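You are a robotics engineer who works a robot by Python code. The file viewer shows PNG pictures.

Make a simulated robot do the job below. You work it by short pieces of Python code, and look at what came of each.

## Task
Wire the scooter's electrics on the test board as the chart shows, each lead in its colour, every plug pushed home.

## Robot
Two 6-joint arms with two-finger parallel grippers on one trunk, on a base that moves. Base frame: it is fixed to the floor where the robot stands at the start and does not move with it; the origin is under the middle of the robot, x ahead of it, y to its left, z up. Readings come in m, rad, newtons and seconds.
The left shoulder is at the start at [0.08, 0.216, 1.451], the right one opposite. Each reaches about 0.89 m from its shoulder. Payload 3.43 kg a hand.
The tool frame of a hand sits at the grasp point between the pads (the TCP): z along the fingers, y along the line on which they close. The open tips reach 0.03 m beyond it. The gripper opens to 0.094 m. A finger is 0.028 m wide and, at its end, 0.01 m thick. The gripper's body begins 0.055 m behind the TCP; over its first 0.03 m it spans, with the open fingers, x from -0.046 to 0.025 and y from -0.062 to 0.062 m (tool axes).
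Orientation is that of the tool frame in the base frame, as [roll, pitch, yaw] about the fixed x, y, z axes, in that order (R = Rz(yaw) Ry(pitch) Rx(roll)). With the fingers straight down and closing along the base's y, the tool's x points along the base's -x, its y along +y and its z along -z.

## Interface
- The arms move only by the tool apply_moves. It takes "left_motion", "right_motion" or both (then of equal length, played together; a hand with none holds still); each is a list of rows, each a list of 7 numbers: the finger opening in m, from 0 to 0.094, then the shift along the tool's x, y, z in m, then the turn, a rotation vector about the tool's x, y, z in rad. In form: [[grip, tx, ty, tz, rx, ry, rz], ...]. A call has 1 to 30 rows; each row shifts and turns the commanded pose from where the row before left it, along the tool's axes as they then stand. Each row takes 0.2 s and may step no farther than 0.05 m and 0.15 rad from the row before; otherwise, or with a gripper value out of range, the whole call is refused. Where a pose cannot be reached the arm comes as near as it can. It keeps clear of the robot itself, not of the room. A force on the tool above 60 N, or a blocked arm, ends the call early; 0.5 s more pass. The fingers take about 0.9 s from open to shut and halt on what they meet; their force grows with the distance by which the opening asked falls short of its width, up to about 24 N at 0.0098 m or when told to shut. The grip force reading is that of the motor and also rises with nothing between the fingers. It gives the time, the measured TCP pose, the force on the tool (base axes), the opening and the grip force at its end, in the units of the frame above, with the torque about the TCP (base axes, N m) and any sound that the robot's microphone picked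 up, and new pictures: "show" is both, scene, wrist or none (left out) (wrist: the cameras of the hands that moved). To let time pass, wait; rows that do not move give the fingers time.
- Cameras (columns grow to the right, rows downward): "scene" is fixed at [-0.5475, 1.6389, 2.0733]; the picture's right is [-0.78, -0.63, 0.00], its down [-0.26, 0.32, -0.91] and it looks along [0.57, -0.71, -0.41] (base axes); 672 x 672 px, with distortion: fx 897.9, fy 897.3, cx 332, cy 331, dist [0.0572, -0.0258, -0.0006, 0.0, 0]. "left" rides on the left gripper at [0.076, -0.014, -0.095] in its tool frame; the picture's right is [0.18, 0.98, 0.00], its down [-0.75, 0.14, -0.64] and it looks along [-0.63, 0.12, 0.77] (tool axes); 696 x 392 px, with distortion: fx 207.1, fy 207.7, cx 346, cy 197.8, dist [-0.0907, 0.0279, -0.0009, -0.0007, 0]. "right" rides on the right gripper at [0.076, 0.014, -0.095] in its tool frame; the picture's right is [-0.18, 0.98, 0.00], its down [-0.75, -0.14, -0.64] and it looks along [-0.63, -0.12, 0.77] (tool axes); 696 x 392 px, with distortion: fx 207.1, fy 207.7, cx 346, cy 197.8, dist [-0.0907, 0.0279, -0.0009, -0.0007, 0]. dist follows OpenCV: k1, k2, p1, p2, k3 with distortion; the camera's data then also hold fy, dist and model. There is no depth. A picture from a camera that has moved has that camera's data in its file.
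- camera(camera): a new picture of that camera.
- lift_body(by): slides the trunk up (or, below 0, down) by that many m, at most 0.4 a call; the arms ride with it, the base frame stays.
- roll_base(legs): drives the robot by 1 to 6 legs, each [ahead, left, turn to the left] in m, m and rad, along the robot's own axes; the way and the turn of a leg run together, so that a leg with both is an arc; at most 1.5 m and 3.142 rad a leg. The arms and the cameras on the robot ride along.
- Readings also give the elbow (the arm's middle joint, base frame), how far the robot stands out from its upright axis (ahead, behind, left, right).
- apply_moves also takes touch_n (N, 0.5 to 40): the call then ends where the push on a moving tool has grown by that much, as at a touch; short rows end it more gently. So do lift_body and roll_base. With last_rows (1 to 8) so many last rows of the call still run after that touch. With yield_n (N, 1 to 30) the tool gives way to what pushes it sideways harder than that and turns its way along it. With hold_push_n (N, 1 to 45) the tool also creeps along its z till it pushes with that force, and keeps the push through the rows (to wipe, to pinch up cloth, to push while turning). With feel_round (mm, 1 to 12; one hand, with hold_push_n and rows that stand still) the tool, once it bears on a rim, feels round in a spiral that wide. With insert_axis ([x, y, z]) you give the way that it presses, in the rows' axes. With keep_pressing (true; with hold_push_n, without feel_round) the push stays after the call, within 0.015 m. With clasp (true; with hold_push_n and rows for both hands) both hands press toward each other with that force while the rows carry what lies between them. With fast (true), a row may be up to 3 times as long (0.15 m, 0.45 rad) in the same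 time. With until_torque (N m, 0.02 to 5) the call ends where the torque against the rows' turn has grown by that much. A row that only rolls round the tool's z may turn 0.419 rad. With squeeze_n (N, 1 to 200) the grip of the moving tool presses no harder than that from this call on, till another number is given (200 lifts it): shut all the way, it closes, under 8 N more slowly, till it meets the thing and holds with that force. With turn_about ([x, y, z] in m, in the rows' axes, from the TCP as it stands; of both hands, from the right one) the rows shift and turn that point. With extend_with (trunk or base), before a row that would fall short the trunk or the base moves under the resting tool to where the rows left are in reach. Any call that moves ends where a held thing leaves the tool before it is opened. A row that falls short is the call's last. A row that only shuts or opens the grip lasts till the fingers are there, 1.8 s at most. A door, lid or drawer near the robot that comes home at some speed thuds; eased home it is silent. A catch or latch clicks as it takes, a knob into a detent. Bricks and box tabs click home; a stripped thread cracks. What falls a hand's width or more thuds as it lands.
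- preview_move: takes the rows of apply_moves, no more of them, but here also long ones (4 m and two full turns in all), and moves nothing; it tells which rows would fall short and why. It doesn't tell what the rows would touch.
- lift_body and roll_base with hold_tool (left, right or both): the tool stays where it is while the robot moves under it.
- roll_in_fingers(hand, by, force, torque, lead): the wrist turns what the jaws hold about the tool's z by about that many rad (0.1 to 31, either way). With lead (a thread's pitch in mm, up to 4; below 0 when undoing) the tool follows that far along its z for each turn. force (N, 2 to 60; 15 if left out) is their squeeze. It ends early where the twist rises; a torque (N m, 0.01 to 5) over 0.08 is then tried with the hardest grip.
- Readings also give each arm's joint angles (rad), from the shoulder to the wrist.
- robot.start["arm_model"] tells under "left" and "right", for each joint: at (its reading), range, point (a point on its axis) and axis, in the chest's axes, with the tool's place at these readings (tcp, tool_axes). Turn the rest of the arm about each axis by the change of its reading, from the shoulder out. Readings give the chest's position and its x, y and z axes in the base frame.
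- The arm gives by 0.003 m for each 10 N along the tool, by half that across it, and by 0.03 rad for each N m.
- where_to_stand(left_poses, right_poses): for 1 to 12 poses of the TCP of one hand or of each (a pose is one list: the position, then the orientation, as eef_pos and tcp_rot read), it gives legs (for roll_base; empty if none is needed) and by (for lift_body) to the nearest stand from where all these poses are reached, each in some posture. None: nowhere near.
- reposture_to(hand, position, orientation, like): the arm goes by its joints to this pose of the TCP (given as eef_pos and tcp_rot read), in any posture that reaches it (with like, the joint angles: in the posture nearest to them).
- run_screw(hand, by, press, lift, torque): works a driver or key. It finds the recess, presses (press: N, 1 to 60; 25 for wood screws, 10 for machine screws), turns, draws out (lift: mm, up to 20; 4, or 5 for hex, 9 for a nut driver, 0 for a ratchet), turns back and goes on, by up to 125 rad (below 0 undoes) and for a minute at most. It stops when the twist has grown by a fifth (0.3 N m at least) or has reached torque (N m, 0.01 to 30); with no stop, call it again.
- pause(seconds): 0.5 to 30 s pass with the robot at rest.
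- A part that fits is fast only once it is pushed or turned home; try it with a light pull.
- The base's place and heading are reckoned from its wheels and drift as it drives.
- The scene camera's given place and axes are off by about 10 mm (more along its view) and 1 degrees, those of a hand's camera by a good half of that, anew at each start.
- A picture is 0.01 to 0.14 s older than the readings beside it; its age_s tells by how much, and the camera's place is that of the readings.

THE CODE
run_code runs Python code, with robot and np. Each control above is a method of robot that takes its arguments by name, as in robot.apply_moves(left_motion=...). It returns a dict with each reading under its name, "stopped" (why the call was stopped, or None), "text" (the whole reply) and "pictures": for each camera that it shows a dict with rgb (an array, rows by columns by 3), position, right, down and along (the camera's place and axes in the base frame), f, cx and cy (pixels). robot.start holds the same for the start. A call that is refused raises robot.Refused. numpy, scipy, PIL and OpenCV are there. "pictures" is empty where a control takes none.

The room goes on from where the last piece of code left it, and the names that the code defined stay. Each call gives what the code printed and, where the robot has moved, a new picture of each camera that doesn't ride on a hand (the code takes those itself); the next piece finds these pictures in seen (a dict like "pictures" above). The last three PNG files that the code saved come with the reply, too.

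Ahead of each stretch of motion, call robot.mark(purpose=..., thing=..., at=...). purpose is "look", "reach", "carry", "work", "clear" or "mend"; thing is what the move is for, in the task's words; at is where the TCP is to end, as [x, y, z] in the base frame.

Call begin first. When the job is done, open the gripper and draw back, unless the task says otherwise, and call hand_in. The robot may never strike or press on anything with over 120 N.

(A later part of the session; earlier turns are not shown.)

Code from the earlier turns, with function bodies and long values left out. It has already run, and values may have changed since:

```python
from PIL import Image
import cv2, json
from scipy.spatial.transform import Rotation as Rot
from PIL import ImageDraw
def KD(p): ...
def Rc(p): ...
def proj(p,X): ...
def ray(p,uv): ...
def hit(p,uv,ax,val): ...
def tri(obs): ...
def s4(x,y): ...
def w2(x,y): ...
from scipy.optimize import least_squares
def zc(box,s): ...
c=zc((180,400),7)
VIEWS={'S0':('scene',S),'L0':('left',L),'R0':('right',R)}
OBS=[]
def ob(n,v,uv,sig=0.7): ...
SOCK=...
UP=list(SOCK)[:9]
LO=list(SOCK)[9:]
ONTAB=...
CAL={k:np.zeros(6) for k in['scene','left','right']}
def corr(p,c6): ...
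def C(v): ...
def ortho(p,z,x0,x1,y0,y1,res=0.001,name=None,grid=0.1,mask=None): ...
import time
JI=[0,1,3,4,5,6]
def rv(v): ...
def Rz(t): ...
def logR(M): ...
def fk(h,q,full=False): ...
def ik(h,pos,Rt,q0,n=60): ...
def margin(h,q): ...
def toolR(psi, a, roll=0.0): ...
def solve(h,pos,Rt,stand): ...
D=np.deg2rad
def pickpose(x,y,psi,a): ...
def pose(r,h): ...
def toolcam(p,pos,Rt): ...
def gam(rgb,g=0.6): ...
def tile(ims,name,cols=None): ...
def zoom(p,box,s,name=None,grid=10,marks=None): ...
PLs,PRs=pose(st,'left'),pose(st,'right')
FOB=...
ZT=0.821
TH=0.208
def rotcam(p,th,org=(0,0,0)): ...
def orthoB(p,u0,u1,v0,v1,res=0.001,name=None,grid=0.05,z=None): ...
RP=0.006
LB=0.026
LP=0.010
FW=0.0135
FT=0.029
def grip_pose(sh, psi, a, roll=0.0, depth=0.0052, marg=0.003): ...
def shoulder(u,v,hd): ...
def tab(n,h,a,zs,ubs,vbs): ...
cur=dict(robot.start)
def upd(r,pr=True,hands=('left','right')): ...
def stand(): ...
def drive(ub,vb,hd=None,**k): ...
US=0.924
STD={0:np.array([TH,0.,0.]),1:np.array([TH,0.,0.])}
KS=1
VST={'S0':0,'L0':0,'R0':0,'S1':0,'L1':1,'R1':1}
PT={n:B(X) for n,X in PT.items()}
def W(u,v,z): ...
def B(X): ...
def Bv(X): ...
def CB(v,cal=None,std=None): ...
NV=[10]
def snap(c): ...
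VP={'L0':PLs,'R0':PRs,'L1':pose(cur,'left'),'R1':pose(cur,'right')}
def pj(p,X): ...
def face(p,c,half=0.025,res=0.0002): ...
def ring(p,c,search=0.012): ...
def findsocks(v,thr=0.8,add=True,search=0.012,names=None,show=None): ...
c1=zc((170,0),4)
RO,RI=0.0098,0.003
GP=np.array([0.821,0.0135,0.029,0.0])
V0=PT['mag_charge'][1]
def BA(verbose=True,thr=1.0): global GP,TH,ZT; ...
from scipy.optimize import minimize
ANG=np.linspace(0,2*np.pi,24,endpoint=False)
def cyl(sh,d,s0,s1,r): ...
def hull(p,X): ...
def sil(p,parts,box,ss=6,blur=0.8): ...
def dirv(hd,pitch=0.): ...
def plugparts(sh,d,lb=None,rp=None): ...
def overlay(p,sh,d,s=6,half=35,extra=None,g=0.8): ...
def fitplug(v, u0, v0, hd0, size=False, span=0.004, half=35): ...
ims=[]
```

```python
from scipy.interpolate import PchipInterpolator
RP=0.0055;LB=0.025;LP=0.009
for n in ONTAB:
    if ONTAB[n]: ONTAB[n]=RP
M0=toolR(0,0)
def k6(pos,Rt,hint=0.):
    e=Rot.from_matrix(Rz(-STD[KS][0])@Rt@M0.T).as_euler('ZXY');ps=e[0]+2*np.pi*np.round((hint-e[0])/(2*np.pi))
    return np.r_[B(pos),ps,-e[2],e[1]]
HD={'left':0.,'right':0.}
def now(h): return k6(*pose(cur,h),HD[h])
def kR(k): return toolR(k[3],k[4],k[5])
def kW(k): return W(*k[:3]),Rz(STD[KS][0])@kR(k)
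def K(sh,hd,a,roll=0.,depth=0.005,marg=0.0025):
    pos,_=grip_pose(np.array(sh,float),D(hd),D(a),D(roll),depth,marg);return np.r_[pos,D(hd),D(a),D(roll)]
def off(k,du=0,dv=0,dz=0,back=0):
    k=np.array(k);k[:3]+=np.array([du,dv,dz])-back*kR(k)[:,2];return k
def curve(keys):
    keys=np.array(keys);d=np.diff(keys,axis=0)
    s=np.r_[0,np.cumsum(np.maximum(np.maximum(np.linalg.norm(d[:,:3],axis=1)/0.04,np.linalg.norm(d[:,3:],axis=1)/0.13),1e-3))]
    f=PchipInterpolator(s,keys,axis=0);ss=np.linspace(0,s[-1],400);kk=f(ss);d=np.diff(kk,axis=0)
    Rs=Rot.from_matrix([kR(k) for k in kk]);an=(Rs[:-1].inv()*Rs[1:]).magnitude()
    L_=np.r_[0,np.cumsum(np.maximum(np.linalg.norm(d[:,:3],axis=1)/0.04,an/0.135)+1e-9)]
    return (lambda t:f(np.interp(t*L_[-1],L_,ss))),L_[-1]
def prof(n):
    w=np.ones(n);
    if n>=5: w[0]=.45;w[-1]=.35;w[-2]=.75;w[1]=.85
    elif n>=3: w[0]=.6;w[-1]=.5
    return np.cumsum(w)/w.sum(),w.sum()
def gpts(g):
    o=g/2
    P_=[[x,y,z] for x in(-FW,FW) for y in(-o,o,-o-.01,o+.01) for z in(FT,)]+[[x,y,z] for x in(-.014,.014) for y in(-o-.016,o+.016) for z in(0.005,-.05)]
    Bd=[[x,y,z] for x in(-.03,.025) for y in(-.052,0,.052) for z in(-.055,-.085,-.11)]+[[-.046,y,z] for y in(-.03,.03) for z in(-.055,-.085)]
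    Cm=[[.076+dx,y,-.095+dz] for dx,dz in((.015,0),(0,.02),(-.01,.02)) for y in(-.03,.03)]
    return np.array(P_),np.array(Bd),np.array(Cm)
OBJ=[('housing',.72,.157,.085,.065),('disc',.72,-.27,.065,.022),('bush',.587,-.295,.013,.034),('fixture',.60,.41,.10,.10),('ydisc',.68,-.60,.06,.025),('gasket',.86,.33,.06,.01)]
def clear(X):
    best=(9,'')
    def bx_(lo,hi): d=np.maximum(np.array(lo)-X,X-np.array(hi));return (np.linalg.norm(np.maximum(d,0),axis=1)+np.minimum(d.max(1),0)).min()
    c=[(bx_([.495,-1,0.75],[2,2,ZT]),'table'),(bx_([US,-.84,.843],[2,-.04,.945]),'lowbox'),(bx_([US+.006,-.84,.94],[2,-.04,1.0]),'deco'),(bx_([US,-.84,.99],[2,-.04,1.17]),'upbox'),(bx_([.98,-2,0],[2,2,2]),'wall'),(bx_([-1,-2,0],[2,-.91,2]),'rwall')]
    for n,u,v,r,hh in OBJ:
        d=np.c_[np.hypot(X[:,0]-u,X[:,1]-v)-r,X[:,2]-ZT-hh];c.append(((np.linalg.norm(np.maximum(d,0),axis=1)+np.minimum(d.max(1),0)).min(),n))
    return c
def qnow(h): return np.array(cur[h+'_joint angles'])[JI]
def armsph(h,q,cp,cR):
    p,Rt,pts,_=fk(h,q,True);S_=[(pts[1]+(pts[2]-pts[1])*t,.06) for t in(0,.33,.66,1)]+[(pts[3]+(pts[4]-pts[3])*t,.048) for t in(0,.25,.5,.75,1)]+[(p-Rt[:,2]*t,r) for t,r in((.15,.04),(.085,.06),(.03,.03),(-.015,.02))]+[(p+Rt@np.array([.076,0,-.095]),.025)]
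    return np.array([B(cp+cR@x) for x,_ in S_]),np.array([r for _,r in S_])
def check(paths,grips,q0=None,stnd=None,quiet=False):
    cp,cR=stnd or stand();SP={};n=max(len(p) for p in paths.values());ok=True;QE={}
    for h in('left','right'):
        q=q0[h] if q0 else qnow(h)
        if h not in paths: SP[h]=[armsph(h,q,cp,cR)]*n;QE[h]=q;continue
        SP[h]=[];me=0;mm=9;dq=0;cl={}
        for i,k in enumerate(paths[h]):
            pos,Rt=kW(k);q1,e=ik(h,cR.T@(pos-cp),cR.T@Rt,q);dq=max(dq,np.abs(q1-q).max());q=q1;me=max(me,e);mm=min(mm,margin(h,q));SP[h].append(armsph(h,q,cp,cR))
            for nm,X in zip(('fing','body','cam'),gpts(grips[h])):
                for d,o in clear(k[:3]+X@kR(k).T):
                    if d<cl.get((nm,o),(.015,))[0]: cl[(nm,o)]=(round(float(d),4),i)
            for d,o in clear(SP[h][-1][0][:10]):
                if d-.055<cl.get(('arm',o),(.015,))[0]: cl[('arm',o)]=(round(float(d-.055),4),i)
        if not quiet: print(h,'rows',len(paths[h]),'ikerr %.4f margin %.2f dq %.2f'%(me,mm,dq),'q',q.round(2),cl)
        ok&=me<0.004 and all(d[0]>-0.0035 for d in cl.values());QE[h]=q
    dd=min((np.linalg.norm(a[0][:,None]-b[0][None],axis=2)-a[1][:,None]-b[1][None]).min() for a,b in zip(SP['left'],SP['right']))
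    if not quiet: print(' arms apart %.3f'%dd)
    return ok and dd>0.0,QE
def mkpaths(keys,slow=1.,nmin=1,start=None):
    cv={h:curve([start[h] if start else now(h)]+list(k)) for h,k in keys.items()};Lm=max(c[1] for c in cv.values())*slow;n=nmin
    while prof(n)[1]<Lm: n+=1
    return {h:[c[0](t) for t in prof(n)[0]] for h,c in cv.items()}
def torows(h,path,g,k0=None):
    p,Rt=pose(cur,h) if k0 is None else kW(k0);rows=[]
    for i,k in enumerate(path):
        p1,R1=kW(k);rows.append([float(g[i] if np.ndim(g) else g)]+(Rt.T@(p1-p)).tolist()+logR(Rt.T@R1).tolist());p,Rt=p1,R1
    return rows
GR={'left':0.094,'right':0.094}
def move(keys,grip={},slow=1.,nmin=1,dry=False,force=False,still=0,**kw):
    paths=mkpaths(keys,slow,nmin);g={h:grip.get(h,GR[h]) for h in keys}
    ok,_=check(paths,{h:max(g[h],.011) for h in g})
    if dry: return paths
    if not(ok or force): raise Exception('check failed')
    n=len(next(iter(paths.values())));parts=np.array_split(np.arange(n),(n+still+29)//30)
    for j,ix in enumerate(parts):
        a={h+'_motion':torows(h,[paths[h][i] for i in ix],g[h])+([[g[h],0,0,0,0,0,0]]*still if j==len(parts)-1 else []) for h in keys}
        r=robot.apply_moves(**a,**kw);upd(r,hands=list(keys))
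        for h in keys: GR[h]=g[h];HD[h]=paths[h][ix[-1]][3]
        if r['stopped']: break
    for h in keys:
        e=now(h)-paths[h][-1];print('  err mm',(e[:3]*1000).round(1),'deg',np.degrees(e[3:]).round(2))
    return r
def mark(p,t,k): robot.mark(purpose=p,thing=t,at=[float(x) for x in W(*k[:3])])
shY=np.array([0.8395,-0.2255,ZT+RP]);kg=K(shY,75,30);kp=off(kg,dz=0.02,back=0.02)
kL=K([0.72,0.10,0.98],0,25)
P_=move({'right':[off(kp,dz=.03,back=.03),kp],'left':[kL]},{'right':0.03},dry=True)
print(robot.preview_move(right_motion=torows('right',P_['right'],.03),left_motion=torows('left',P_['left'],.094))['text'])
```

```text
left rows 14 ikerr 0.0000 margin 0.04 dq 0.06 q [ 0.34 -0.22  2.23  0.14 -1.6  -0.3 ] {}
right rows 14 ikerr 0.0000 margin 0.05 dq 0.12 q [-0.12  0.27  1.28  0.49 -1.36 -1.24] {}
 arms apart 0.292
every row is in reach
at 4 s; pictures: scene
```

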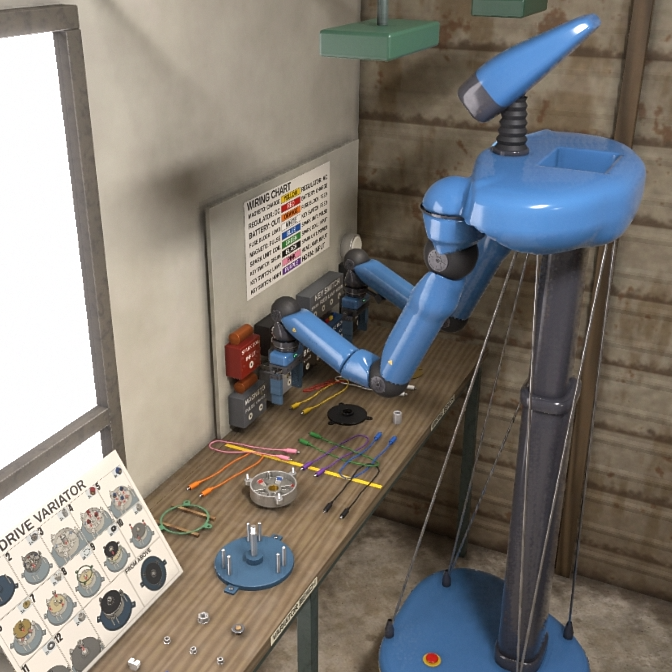

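```python
kL=K([0.80,0.12,0.98],0,25)
mark('reach','yellow lead plug',kp)
move({'right':[off(kp,dz=.03,back=.03),kp],'left':[kL]},{'right':0.03})
v=snap('right');print(v);findsocks(v,search=0.005,thr=.88)
sh,hd,im=fitplug(v,0.8364,-0.2372,75)
tile([zoom(VIEWS[v][1],(0,0,696,392),2,grid=50),im],'a.png');
```

```text
left rows 14 ikerr 0.0000 margin 0.05 dq 0.05 q [ 0.31  0.01  2.    0.13 -1.6  -0.28] {}
right rows 14 ikerr 0.0000 margin 0.05 dq 0.12 q [-0.12  0.27  1.28  0.49 -1.36 -1.24] {}
 arms apart 0.292
t=6.8 stop=None
 r B=[ 0.831  -0.2621  0.8898] F(b)=[ 0.3  0.5 -0.6] grip=0.0304/0.0
 l B=[0.7738 0.1198 1.0063] F(b)=[-0.4  0.5 -0.4] grip=0.0940/0.2
  ["left joints allow a turn about the tool's z of: [2.618, -3.142]", "right joints allow a turn about the tool's z of: [4.189, -1.745]"]
  err mm [ 1.5  0.8 -1.5] deg [-0.1   0.14  0.13]
  err mm [ 0.8 -0.2 -0.7] deg [ 0.04  0.1  -0.29]
R11
R11 mag_pulse [3.9 0.3] 0.93
R11 centre [ 0.8355 -0.2359] hd 75.7 sh [ 0.8386 -0.2238  0.8271] cost 0.037 []
at 7 s; pictures: scene
```

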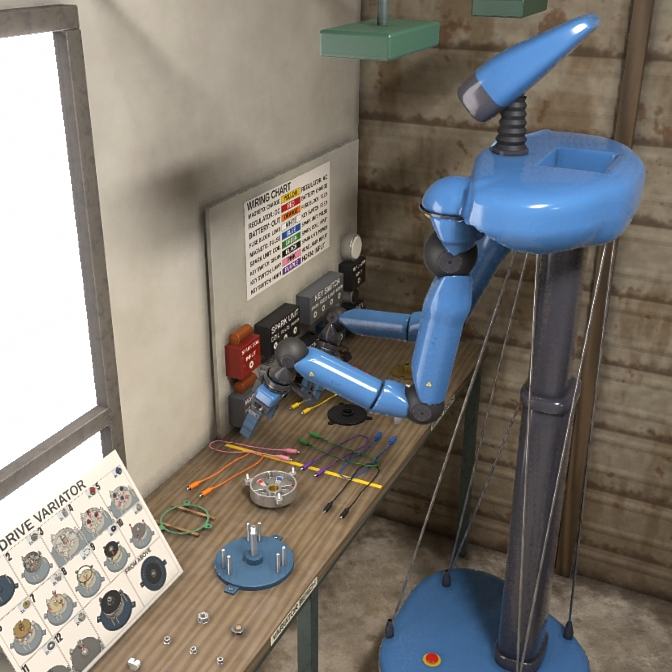

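```python
CT={h:toolcam(VIEWS[v0][1],*VP[v0]) for h,v0 in(('left','L0'),('right','R0'))}
for vv in('R0','R1',v):
    t=toolcam(VIEWS[vv][1],*VP[vv]);print(vv,t['position'],t['along'],t['right'])
v2=snap('right');print(VIEWS[v2][1]['position']-VIEWS[v][1]['position'])
p=CB(v2)
zoom(p,(0,0,696,392),2,'a.png',grid=50,marks=pj(p,np.array([PT[n] for n in LO[:4]])));im.save('b.png')
```

```text
R0 [ 0.0756  0.0142 -0.0946] [-0.6302 -0.1179  0.7674] [-0.1862  0.9825 -0.002 ]
R1 [ 0.0766  0.0153 -0.0945] [-0.632  -0.1195  0.7657] [-0.1858  0.9826  0.    ]
R11 [ 0.0762  0.0155 -0.0963] [-0.6306 -0.1161  0.7674] [-0.1822  0.9833 -0.001 ]
[0. 0. 0.]
at 7 s; pictures: a.png, b.png
```

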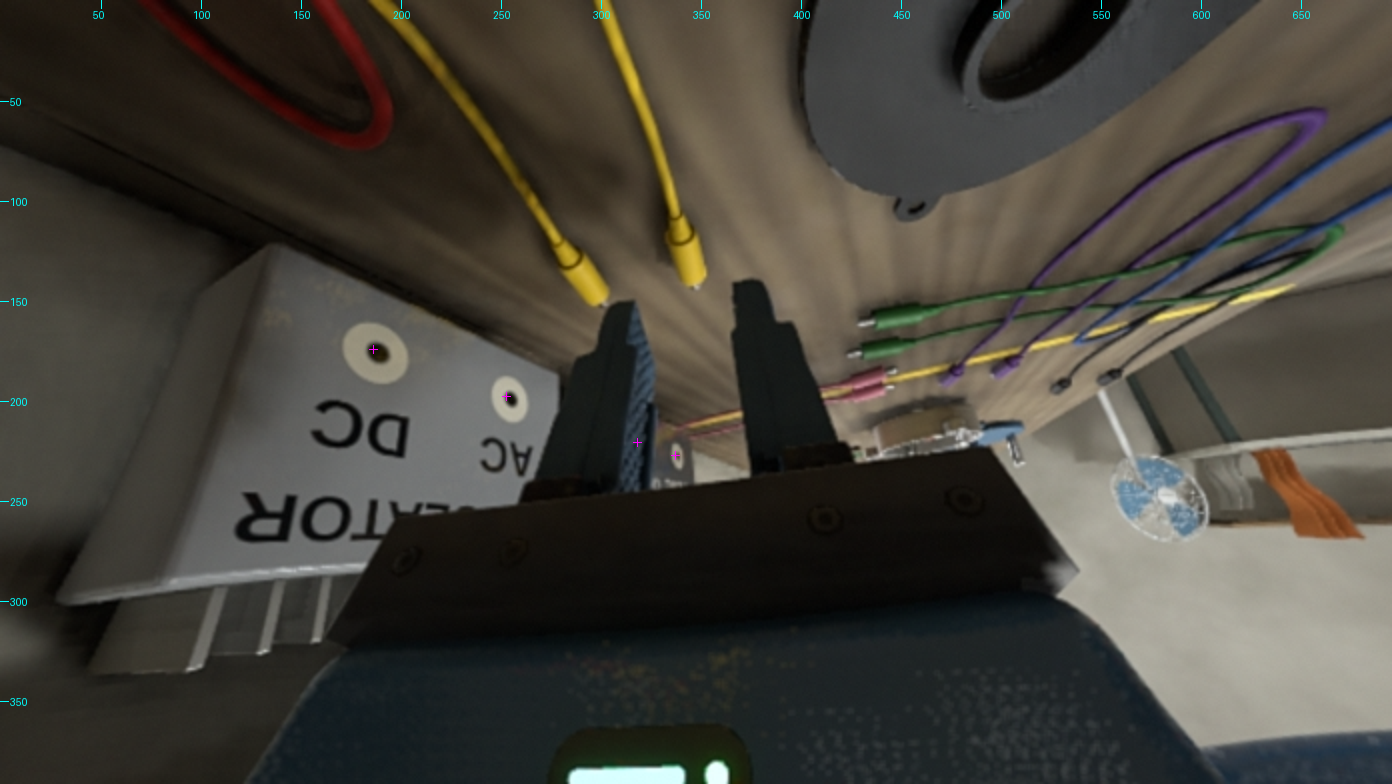

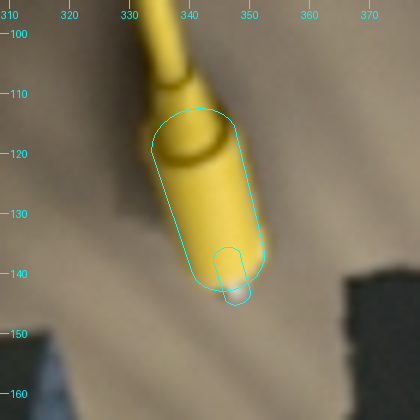

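```python
def mount(h):
    s=1 if h=='right' else -1
    al=np.array([-0.6309,-0.1178*s,0.7668]);al/=np.linalg.norm(al);ri=np.array([-0.1836*s,0.983,0]);ri-=al*(al@ri);ri/=np.linalg.norm(ri)
    return np.array([0.076,0.0142*s,-0.095]),np.array([ri,np.cross(al,ri),al]).T
MNT={h:mount(h) for h in('left','right')}
def fuse(h,p,ps):
    R2=Rc(p)@MNT[h][1].T;Rm=ps[1]@rv(0.5*logR(ps[1].T@R2));p2=p['position']-Rm@MNT[h][0]
    return (ps[0]+p2)/2,Rm
for vv in list(VP): VP[vv]=fuse(VIEWS[vv][0],VIEWS[vv][1],VP[vv])
def setpose(h,ps): cur[h+'_eef_pos']=list(ps[0]);cur[h+'_tcp_rot']=list(Rot.from_matrix(ps[1]).as_euler('xyz'))
setpose('right',VP[v2])
DV={}
def snap(c):
    p=robot.camera(camera=c)['pictures'][c];NV[0]+=1;n=c[0].upper()+str(NV[0])
    VIEWS[n]=(c,p);VST[n]=0 if c=='scene' else KS
    if c!='scene':
        if cur.get(c+'_fused')!=cur['time']: setpose(c,fuse(c,p,pose(cur,c)));cur[c+'_fused']=cur['time']
        VP[n]=pose(cur,c)
    return n
cur['right_fused']=cur['time']
def mkcam(p,pos,M): q=dict(p);q['position']=pos;q['right'],q['down'],q['along']=M.T;return q
def camT(h,cal=None):
    c=(cal or CAL)[h];return MNT[h][0]+MNT[h][1]@c[:3],MNT[h][1]@rv(c[3:])
def CO(v,cal=None,dv=None):
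    cn,p=VIEWS[v]
    if cn=='scene': return corr(p,(cal or CAL)[cn])
    pos,Rt=VP[v];d=(dv if dv is not None else DV).get(v)
    if d is not None: pos=pos+d[:3];Rt=rv(d[3:])@Rt
    a,M=camT(cn,cal);return mkcam(p,pos+Rt@a,Rt@M)
def CB(v): t=STD[VST[v]];return rotcam(CO(v),t[0],(t[1],t[2],0))
def CTL(v): return mkcam(VIEWS[v][1],*camT(VIEWS[v][0]))
def ring(p,c,search=0.012):
    res=0.0002;half=0.0125+search;im=face(p,c,half,res);g=im.astype('f4').mean(2);g-=g.mean()
    t=np.arange(-62,63)*res;rr=np.hypot(*np.meshgrid(t,t));msk=(rr<0.0125).astype('f4')
    Bs=[msk]+[cv2.GaussianBlur((rr<r_).astype('f4'),(0,0),3)*msk for r_ in(RO,RI)]
    Q,_=np.linalg.qr(np.array([b_.ravel() for b_ in Bs]).T);co=[cv2.matchTemplate(g,Q[:,i].reshape(rr.shape).astype('f4'),cv2.TM_CCORR) for i in range(3)]
    tot=cv2.matchTemplate(g*g,msk,cv2.TM_CCORR)-co[0]**2;m=np.sqrt((co[1]**2+co[2]**2)/np.maximum(tot,1e-3))
    i,j=np.unravel_index(m.argmax(),m.shape)
    return np.array([c[0],c[1]+half-(j+62)*res,c[2]+half-(i+62)*res]),m.max(),im,(j+62,i+62)
def BA(verbose=True,thr=1.0):
    global GP,ZT,TH
    names=sorted({o[0] for o in OBS});ks=sorted(STD);hv=sorted({o[1] for o in OBS if o[1][0]!='S'})
    for n in names:
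        if n not in PT:
            oo=[(CB(o[1]),o[2]) for o in OBS if o[0]==n]
            PT[n]=tri(oo)[0] if len(oo)>1 else hit(oo[0][0],oo[0][1],2,GP[0]+RP)
    x0=np.concatenate([CAL['scene'],CAL['left'],CAL['right'],GP]+[STD[k] for k in ks]+[DV.get(v,np.zeros(6)) for v in hv]+[PT[n] for n in names]);ix={n:i for i,n in enumerate(names)};o1=22+3*len(ks);o0=o1+6*len(hv)
    byv={}
    for o in OBS: byv.setdefault(o[1],[]).append(o)
    A={v:([ix[o[0]] for o in oo],np.array([o[2] for o in oo]),np.array([o[3] for o in oo])[:,None]) for v,oo in byv.items()}
    def f(x,det=False):
        cal=dict(scene=x[:6],left=x[6:12],right=x[12:18]);g=x[18:22];std={k:x[22+3*i:25+3*i] for i,k in enumerate(ks)};X=x[o0:].reshape(-1,3);dv={v:x[o1+6*i:o1+6*i+6] for i,v in enumerate(hv)}
        Q={v:CO(v,cal,dv) for v in A};XO={k:X@Rz(t[0]).T+np.array([t[1],t[2],0]) for k,t in std.items()};r=[];Dd=[]
        for v,(ii,uv,sg) in A.items():
            e=pj(Q[v],XO[VST[v]][ii])-uv;r.append((e/sg).ravel())
            if det: Dd+=[(o[0],v,ee) for o,ee in zip(byv[v],e)]
        ct={h:mkcam(VIEWS[h[0].upper()+'0'][1],*camT(h,cal)) for h in('left','right')}
        for v,ps,sx,y,uv in FOB:
            Xt=np.array([sx*g[1],y+np.sign(y)*g[3],g[2]])
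            e=(pj(Q[v],ps[0]+ps[1]@Xt) if v[0]=='S' else pj(ct[VIEWS[v][0]],Xt))-uv
            r.append(e/0.6);Dd.append(('fing',v,e))
        if det: return Dd
        r.append(cal['scene']/np.array([.01,.01,.02,.015,.015,.015]))
        for h in('left','right'): r.append(cal[h]/np.array([.004,.004,.006,.008,.008,.008]))
        r.append([(X[ix[n],2]-g[0]-h)/.0007 for n,h in ONTAB.items() if n in ix])
        r.append([(X[ix[n],0]-US)/.0001 for n in SOCK]);r.append([(X[ix['mag_charge'],1]-V0)/.0001])
        r.append([(X[ix[n],2]-X[ix[gr[0]],2])/.0003 for gr in(UP,LO) for n in gr[1:]])
        r.append([g[3]/.001,(g[2]-.03)/.004]);r.append([(g[0]+c_*g[1]+s_*g[2]-z_)/.0006 for c_,s_,z_ in TOUCH])
        for k0,k1 in zip(ks,ks[1:]): r.append((std[k1]-std[k0])/np.array([.02,.02,.02]))
        r.append((x[o1:o0].reshape(-1,6)/np.array([.0004]*3+[.0015]*3)).ravel())
        return np.concatenate(r)
    s=least_squares(f,x0,loss='soft_l1',x_scale=0.01,max_nfev=25,ftol=1e-4)
    x=s.x;CAL['scene'],CAL['left'],CAL['right']=x[:6],x[6:12],x[12:18];GP=x[18:22];ZT=GP[0]
    for i,k in enumerate(ks): STD[k]=x[22+3*i:25+3*i]
    for i,v in enumerate(hv): DV[v]=x[o1+6*i:o1+6*i+6]
    TH=STD[KS][0]
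    for n in names: PT[n]=x[o0:].reshape(-1,3)[ix[n]]
    for h in('left','right'):
        vs=[v for v in hv if VIEWS[v][0]==h and np.allclose(VP[v][0],pose(cur,h)[0],atol=1e-7)]
        if vs: ADJ[h]=vs[-1]
    if verbose:
        print('cost %.1f'%s.cost,'L',CAL['left'],'R',CAL['right'],'GP',GP,'STD',STD[KS],'rows',PT['mag_charge'][2].round(4),PT['coil_in'][2].round(4))
        print(' res',[(n,v,e.round(1).tolist()) for n,v,e in f(x,True) if np.abs(e).max()>thr])
TOUCH=[];ADJ={}
def adopt(v):
    d=DV.get(v,np.zeros(6));setpose(VIEWS[v][0],(VP[v][0]+d[:3],rv(d[3:])@VP[v][1]))
OBS[:]=[o for o in OBS if not((o[0] in SOCK and o[1] in('L1','R1',v)) or o[0][:3] in('yel','grn'))]
findsocks('L1',search=0.005,thr=0.9);findsocks('R1',search=0.005,thr=0.9);findsocks(v2,search=0.005,thr=0.9,show='a.png')
def obplug(n,vv,*a,sig=0.4):
    sh,hd,im=fitplug(vv,*a);ob(n,vv,pj(CB(vv),sh-dirv(hd)*LB/2),sig);ONTAB[n]=RP;return im
ims=[obplug('yelOc',vv,.8364,-.2372,75) for vv in('L1','R1',v2)]+[obplug('yelIc',vv,.879,-.248,76) for vv in('L1','R1',v2)]+[obplug(n,vv,*a_) for n,a_ in(('grn1c',(.764,-.0844,-13)),('grn2c',(.755,-.128,-12))) for vv in('L1',v2)]
t0=time.time();BA();print(time.time()-t0,DV)
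tile([i.resize((280,280)) for i in ims],'b.png',5);
```

```text
L1 su_pulse [-1.5  0.1] 0.95; mag_pulse [-0.3 -0.5] 0.95; mag_charge [-0.7 -0.3] 0.95; reg_dc [-1.3 -0.7] 0.93; bat_charge [-2.3 -0.7] 0.92
R1 su_pulse [-0.3  0.1] 0.96; lamp_in [0.7 0.1] 0.96; mag_pulse [ 0.7 -0.3] 0.92; mag_charge [ 0.3 -0.3] 0.94; reg_ac [ 0.7 -0.3] 0.92; bat_charge [-0.3  0.1] 0.95; bat_out [-0.3 -0.1] 0.95; horn_in [0.5 0.5] 0.92
R12 mag_pulse [1.9 0.5] 0.92; reg_ac [1.7 0.5] 0.97; reg_dc [1.3 0.5] 0.95
L1 centre [ 0.8359 -0.2372] hd 74.2 sh [ 0.8393 -0.2252  0.8271] cost 0.022 []
R1 centre [ 0.8363 -0.2381] hd 75.5 sh [ 0.8394 -0.226   0.8271] cost 0.018 []
R12 centre [ 0.8362 -0.2363] hd 75.7 sh [ 0.8393 -0.2242  0.8271] cost 0.037 []
L1 centre [ 0.8787 -0.2484] hd 75.4 sh [ 0.8818 -0.2363  0.8271] cost 0.029 []
R1 centre [ 0.8793 -0.2486] hd 76.7 sh [ 0.8822 -0.2365  0.8271] cost 0.017 []
R12 centre [ 0.8791 -0.2471] hd 76.3 sh [ 0.882  -0.235   0.8271] cost 0.042 []
L1 centre [ 0.7637 -0.0846] hd -13.2 sh [ 0.7759 -0.0875  0.8271] cost 0.015 []
R12 centre [ 0.7635 -0.0867] hd -7.2 sh [ 0.7759 -0.0883  0.8271] cost 0.110 []
L1 centre [ 0.7545 -0.1283] hd -11.8 sh [ 0.7668 -0.1308  0.8271] cost 0.016 []
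R12 centre [ 0.7532 -0.1277] hd -7.8 sh [ 0.7656 -0.1294  0.8271] cost 0.098 []
cost 21.4 L [ 0.0074  0.0005  0.0043 -0.0001  0.0011  0.0095] R [ 0.      0.0026  0.002  -0.0079  0.0036  0.0063] GP [0.8223 0.0136 0.0289 0.001 ] STD [ 0.2128  0.0039 -0.0029] rows 0.8692 1.0197
 res []
3.6872925758361816 {'L0': array([-0.0001,  0.0001, -0.0001,  0.0002,  0.0001, -0.0002]), 'L1': array([-0.0001, -0.0001,  0.    , -0.    ,  0.    ,  0.0001]), 'R0': array([ 0.0001, -0.0001, -0.    ,  0.0002, -0.0004, -0.0004]), 'R1': array([-0.0001,  0.0001,  0.    ,  0.0002,  0.0002,  0.0002]), 'R12': array([ 0.0002, -0.    , -0.    ,  0.0001, -0.0001, -0.0002])}
at 7 s; pictures: a.png, b.png
```

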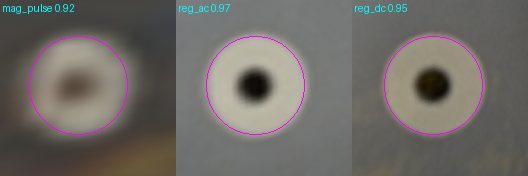

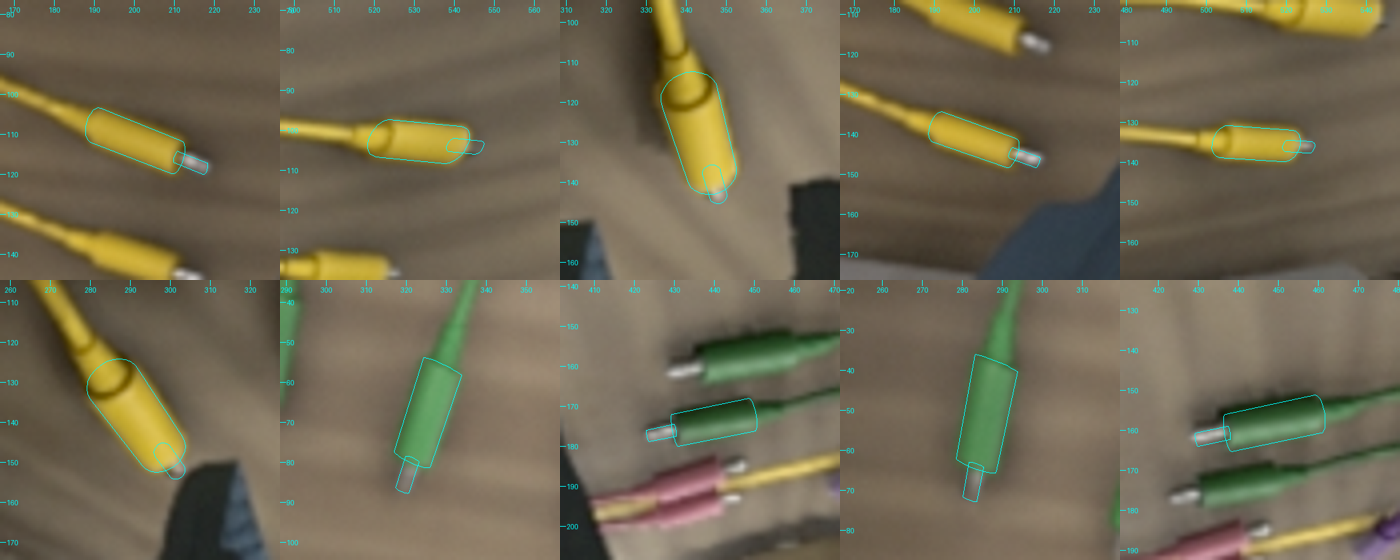

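```python
adopt(v2)
shY=PT['yelOc']+dirv(D(75.3))*LB/2;shY[2]=ZT+RP
kg=K(shY,75.3,30)
mark('reach','yellow lead plug',kg)
move({'right':[off(kg,dz=.008,back=.002),off(kg,dz=.002)]},slow=2.5,nmin=4)
def lowcorner(h): k=now(h);return k[:3]+kR(k)@np.array([FW,0,FT])
def straight(h,d,n,g=None,pre=[],post=[],**kw):
    Rt=kR(now(h));g=GR[h] if g is None else g;t=(Rt.T@np.array(d,float)/n).tolist()
    r=robot.apply_moves(**{h+'_motion':pre+[[g]+t+[0,0,0]]*n+post},**kw);GR[h]=g;return upd(r,hands=[h])
print(lowcorner('right'),ZT)
r=straight('right',[0,0,-0.005],8,touch_n=2.5)
print(lowcorner('right'),ZT)
v=snap('right');p=CB(v);print(lowcorner('right'))
sh,hd,im=fitplug(v,*PT['yelOc'][:2],75,span=0.001,half=52);im.save('a.png')
```

```text
right rows 4 ikerr 0.0000 margin 0.66 dq 0.05 q [-0.14  0.3   1.13  0.51 -1.25 -1.29] {('fing', 'table'): (0.0025, 3)}
 arms apart 0.310
t=8.0 stop=None
 r B=[ 0.8325 -0.2531  0.858 ] F(b)=[ 0.1 -0.6  1. ] grip=0.0304/0.1
  ["right joints allow a turn about the tool's z of: [4.189, -1.571]"]
  err mm [-0.4 -0.4  1.4] deg [ 0.19 -0.32 -0.13]
[ 0.8332 -0.2505  0.8261] 0.8222535335279567
t=9.7 stop=None
 r B=[ 0.8333 -0.2529  0.8532] F(b)=[0.2 0.7 0.9] grip=0.0304/0.1
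  ["right joints allow a turn about the tool's z of: [4.189, -1.571]"]
[ 0.834  -0.2504  0.8213] 0.8222535335279567
[ 0.8334 -0.2506  0.8208]
R13 centre [ 0.8367 -0.2383] hd 74.9 sh [ 0.84   -0.2262  0.8278] cost 0.080 []
at 10 s; pictures: scene, a.png
```

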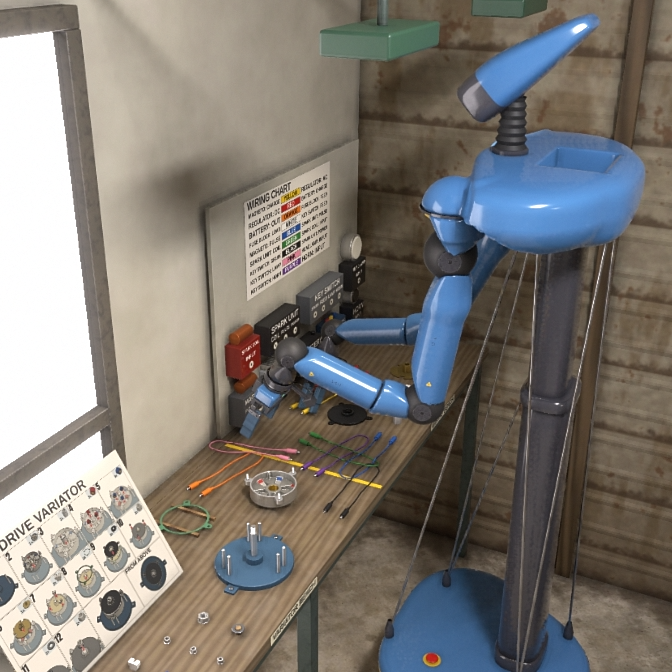

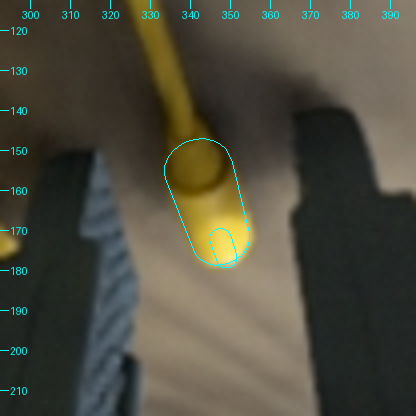

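```python
r=straight('right',[0,0,-0.004],8,touch_n=2.5)
print(r['right_wrist_torque'])
v=snap('right');p=CB(v);print(lowcorner('right'))
sh,hd,im=fitplug(v,*PT['yelOc'][:2],75,span=0.001,half=52);im.save('a.png')
findsocks(v,search=0.004,thr=0.9,add=False)
```

```text
t=10.8 stop=stopped in row 3 (right hand): the force on the tool changed by as much as was asked; the commanded pose now lies on the row's line, as far along as the tool got
 r B=[ 0.8333 -0.253   0.8531] F(b)=[-0.5  0.5  1.3] grip=0.0304/0.5
  ["right joints allow a turn about the tool's z of: [4.189, -1.571]", "stopped in row 3 (right hand): the force on the tool changed by as much as was asked; the commanded pose now lies on the row's line, as far along as the tool got"]
[0.0, -0.02, 0.0]
[ 0.8336 -0.2507  0.8207]
R14 centre [ 0.8369 -0.2384] hd 74.7 sh [ 0.8402 -0.2264  0.8278] cost 0.076 []
R14 reg_dc [0.3 0.3] 0.96
at 11 s; pictures: scene, a.png
```

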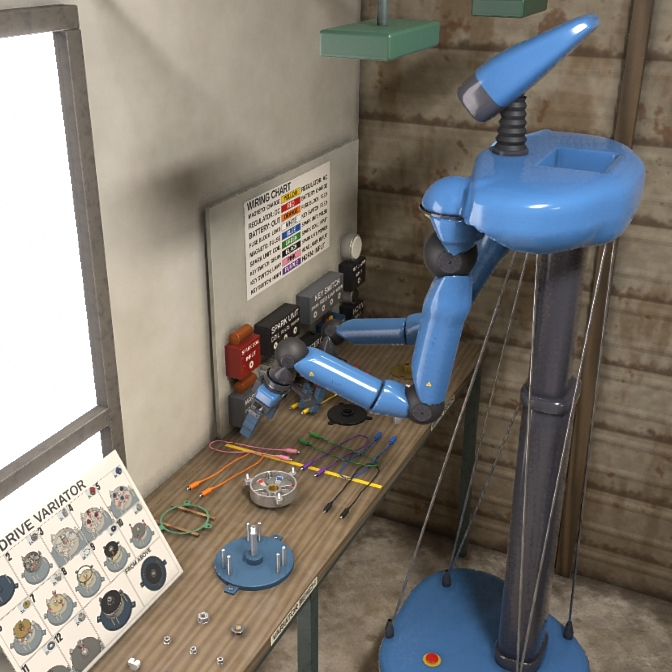

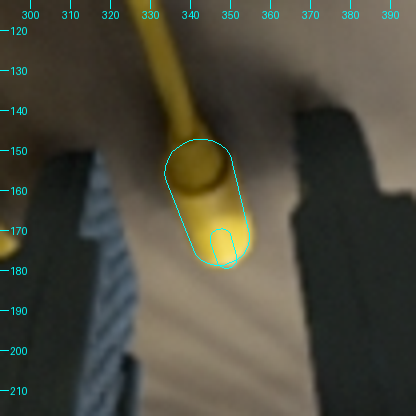

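```python
ZC=0.8208
def close(h,lift=0.0004):
    Rt=kR(now(h));t=(Rt.T@np.array([0,0,lift])).tolist()
    r=robot.apply_moves(**{h+'_motion':[[GR[h]]+t+[0,0,0],[0,0,0,0,0,0,0]]});GR[h]=0.;return upd(r,hands=[h])
def close(h):
    r=robot.apply_moves(**{h+'_motion':[[0,0,0,0,0,0,0]]});GR[h]=0.;return upd(r,hands=[h])
close('right')
v=snap('right');p=CB(v);print(lowcorner('right'))
overlay(p,shY,dirv(D(75.3)),s=8,half=45,g=0.6).save('a.png')
```

```text
t=11.6 stop=None
 r B=[ 0.8333 -0.253   0.8532] F(b)=[-0.7  0.5  1.3] grip=0.0104/24.2
  ["right joints allow a turn about the tool's z of: [4.189, -1.571]"]
[ 0.8335 -0.2507  0.8208]
at 12 s; pictures: scene, a.png
```

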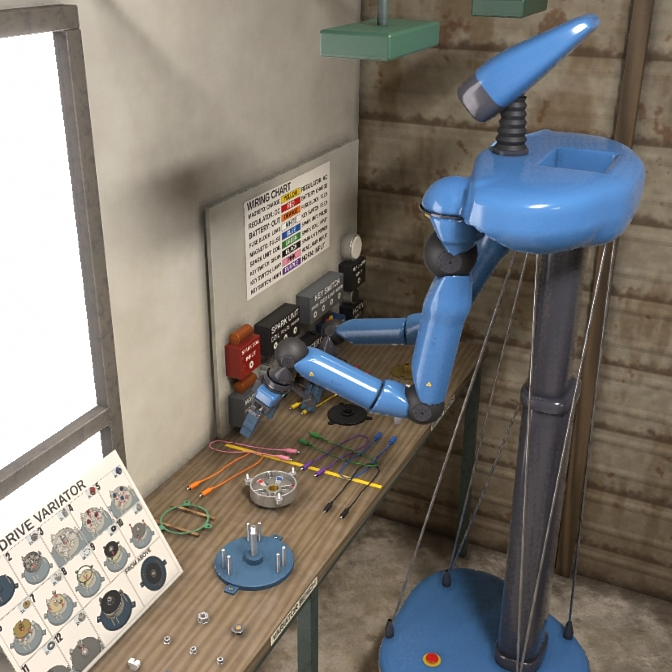

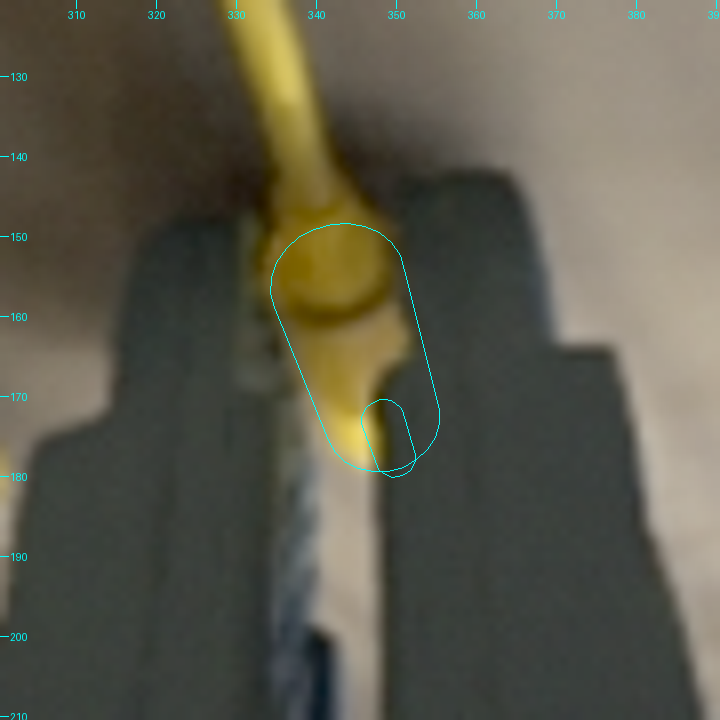

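```python
obplug('yelOc','R14',.8367,-.2383,75);findsocks('R14',search=0.004,thr=0.92)
BA()
print(PT['yelOc'],DV['R14'])
TOUCH.append((0.5,0.866,0.8531));BA();print(PT['yelOc'],DV['R14'])
p=CB('R14');shY=PT['yelOc']+dirv(D(75.))*LB/2
tile([overlay(p,shY,dirv(D(75)),s=10,half=30,g=0.6),overlay(CB('R12'),shY,dirv(D(75)),s=10,half=30,g=0.6)],'a.png');
```

```text
R14 centre [ 0.8368 -0.2385] hd 74.8 sh [ 0.8401 -0.2265  0.8278] cost 0.076 []
R14 reg_dc [0.3 0.3] 0.96
cost 24.1 L [ 0.0074  0.0005  0.0045 -0.0004  0.0009  0.0094] R [ 0.      0.0024  0.0021 -0.0088  0.0038  0.0063] GP [0.8221 0.0136 0.0289 0.001 ] STD [ 0.213   0.0039 -0.0031] rows 0.8692 1.0197
 res []
[ 0.8372 -0.237   0.8274] [-0.0001 -0.0001  0.0001  0.0005  0.0007 -0.0004]
cost 24.6 L [ 0.0074  0.0008  0.0044 -0.0002  0.001   0.0093] R [ 0.      0.0027  0.002  -0.0087  0.0037  0.0063] GP [0.8222 0.0136 0.0283 0.0009] STD [ 0.213   0.0041 -0.003 ] rows 0.8695 1.0199
 res [('blu1c', 'R0', [-1.0, -0.0])]
[ 0.8371 -0.237   0.8276] [-0.     -0.0001  0.      0.0005  0.0008 -0.0005]
at 12 s; pictures: a.png
```

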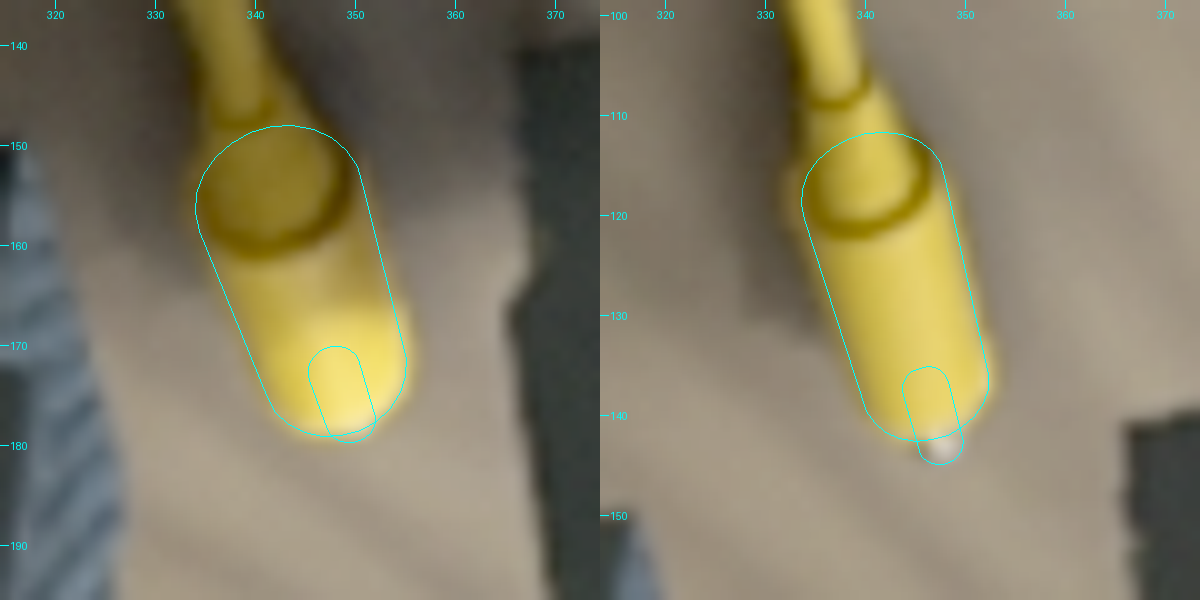

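```python
HOLD={}
def sethold(h,sh,v):
    d=DV.get(v,np.zeros(6));k=k6(VP[v][0]+d[:3],rv(d[3:])@VP[v][1],HD[h]);s=kR(k).T@(sh-k[:3]);print('shoulder in tool',s,'tilt',np.degrees(k[4:]));s[1]=0;HOLD[h]=(s,k[4])
    fc=np.array([-FW,0,FT]);dt=np.array([-np.cos(k[4]),0,np.sin(k[4])]);print(' front corner behind shoulder by %.4f'%((s-fc)@dt))
def KH(h,sh,hd=0.,roll=0.,dp=0.):
    s,a=HOLD[h];Rt=toolR(D(hd),a+D(dp),D(roll));return np.r_[np.array(sh)-Rt@s,D(hd),a+D(dp),D(roll)]
def held(h): k=now(h);s,a=HOLD[h];return k[:3]+kR(k)@s,kR(k)@np.array([-np.cos(a),0,np.sin(a)])
sethold('right',shY,'R14')
def front(n,gap): return PT[n]-np.array([LP+gap,0,0])
kI=KH('right',front('mag_charge',0.012))
mark('carry','yellow lead plug to MAGNETO: CHARGE',kI)
s0=held('right')[0]
move({'right':[KH('right',s0+[0,0.003,0.02],73),KH('right',[0.858,-0.185,0.872],42),KH('right',[0.885,-0.140,0.872],6),kI]},slow=1.3)
v=snap('right');p=CB(v);findsocks(v,search=0.004,thr=0.92,add=False)
print(held('right'))
zoom(p,(0,0,696,392),2,'a.png',grid=50,marks=pj(p,np.array([PT[n] for n in LO[:4]])));overlay(p,*held('right'),s=8,half=45,g=0.6,extra=[pj(p,PT['mag_charge'])]).save('b.png')
```

```text
shoulder in tool [-0.0132 -0.0002  0.0363] tilt [29.678  -0.1758]
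 front corner behind shoulder by 0.0034
right rows 15 ikerr 0.0000 margin 0.73 dq 0.16 q [-0.6   0.43  1.05 -0.33 -1.07  0.7 ] {('fing', 'table'): (0.0118, 0)}
 arms apart 0.150
t=15.1 stop=None
 r B=[ 0.8746 -0.1323  0.8966] F(b)=[-0.5 -0.2 -0.5] grip=0.0104/24.4
  ["right joints allow a turn about the tool's z of: [2.269, -3.665]"]
  err mm [1.  1.3 2.1] deg [0.34 0.17 0.03]
R16 mag_pulse [ 1.5 -0.5] 0.95; reg_ac [-0.7 -0.3] 0.96; reg_dc [-1.3 -0.3] 0.96; bat_charge [-2.3 -0.1] 0.96; bat_out [-2.5 -0.1] 0.95
(array([ 0.9026, -0.1322,  0.8713]), array([1.    , 0.0043, 0.0026]))
at 15 s; pictures: scene, a.png, b.png
```

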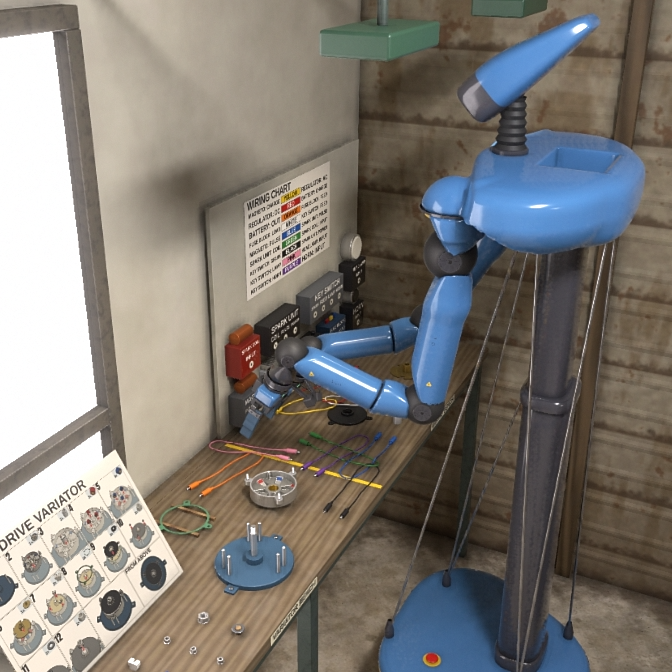

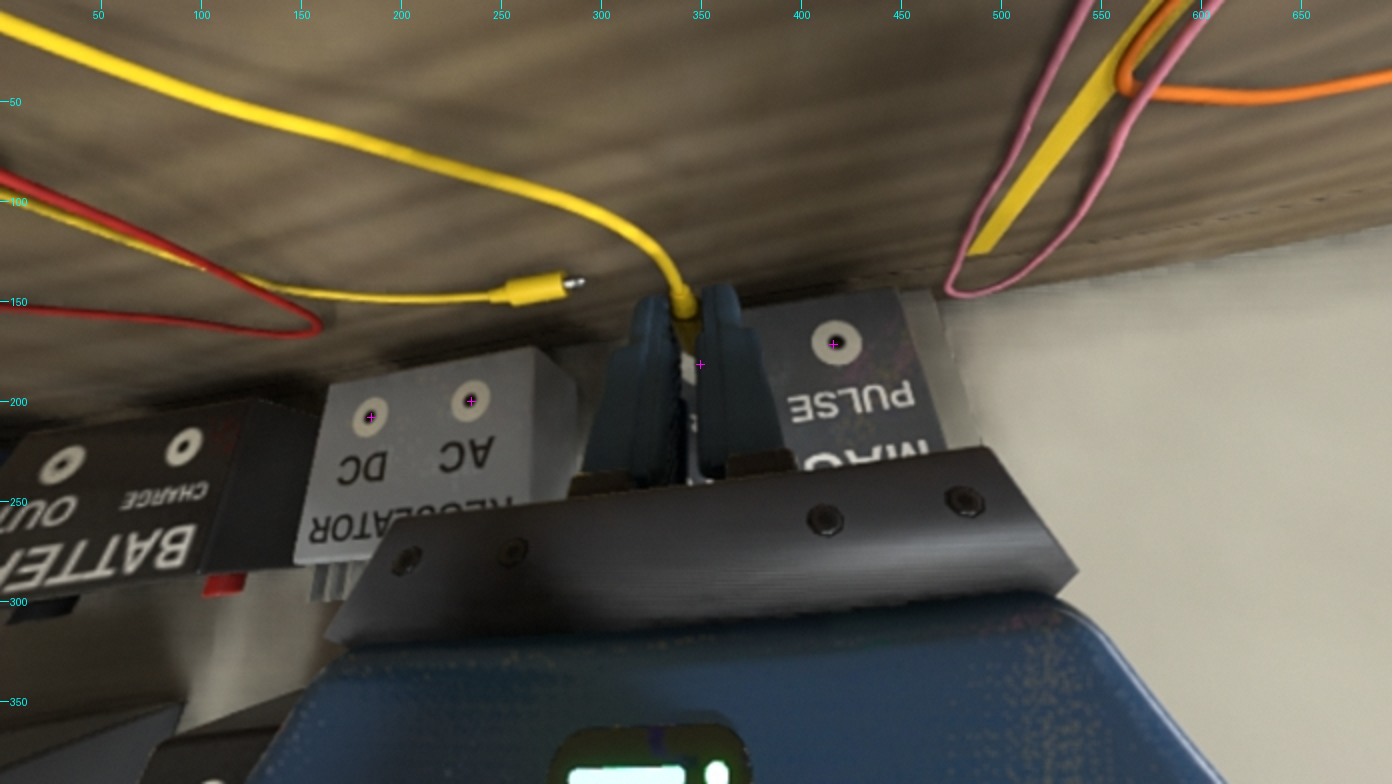

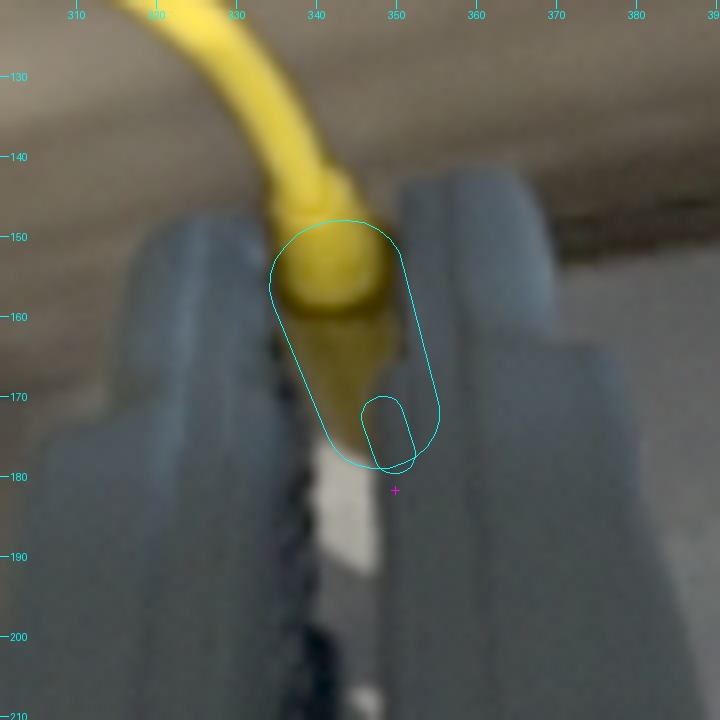

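```python
findsocks(v,search=0.004,thr=0.92);BA();adopt(v);print(DV[v])
sethold('right',PT['yelOc']+dirv(D(75.))*LB/2,'R14')
def tiperr(h,n): s,d=held(h);e=(s+d*LP-PT[n])*1000;print('  pin tip minus socket (mm)',e.round(1),'dir',d.round(3));return e/1000
tiperr('right','mag_charge')
kA=KH('right',front('mag_charge',0.003))
mark('work','yellow lead plug into MAGNETO: CHARGE',KH('right',PT['mag_charge']))
move({'right':[kA]},nmin=3)
v=snap('right');findsocks(v,search=0.004,thr=0.92,add=False);tiperr('right','mag_charge')
```

```text
R16 mag_pulse [ 1.5 -0.5] 0.95; reg_ac [-0.7 -0.3] 0.96; reg_dc [-1.3 -0.3] 0.96; bat_charge [-2.3 -0.1] 0.96; bat_out [-2.5 -0.1] 0.95
cost 27.7 L [ 0.0075  0.      0.0052 -0.      0.0011  0.0089] R [-0.0002  0.0018  0.003  -0.0092  0.005   0.0061] GP [0.8212 0.0136 0.0296 0.0009] STD [ 0.2142  0.0036 -0.0037] rows 0.8685 1.0188
 res []
[ 0.0005 -0.0001 -0.0002  0.0005  0.0001 -0.0004]
shoulder in tool [-0.013  -0.0001  0.0374] tilt [29.6763 -0.1817]
 front corner behind shoulder by 0.0037
  pin tip minus socket (mm) [-11.1   0.8   1.6] dir [1.    0.003 0.003]
right rows 3 ikerr 0.0000 margin 0.94 dq 0.02 q [-0.6   0.46  1.01 -0.32 -1.05  0.69] {}
 arms apart 0.150
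t=16.3 stop=None
 r B=[ 0.8824 -0.1348  0.8944] F(b)=[-0.9  0.4  0.3] grip=0.0104/24.2
  ["right joints allow a turn about the tool's z of: [2.269, -3.665]"]
  err mm [ 0.2 -1.2 -0.2] deg [-0.28  0.12 -0.03]
R17 mag_pulse [-0.7 -0.1] 0.96; reg_ac [-0.3 -0.1] 0.96; reg_dc [-0.3 -0.1] 0.96; bat_charge [ 0.1 -0.1] 0.96; bat_out [ 0.3 -0.1] 0.96
  pin tip minus socket (mm) [-3.3 -1.5 -1.1] dir [ 1.    -0.005  0.001]
at 16 s; pictures: scene
```

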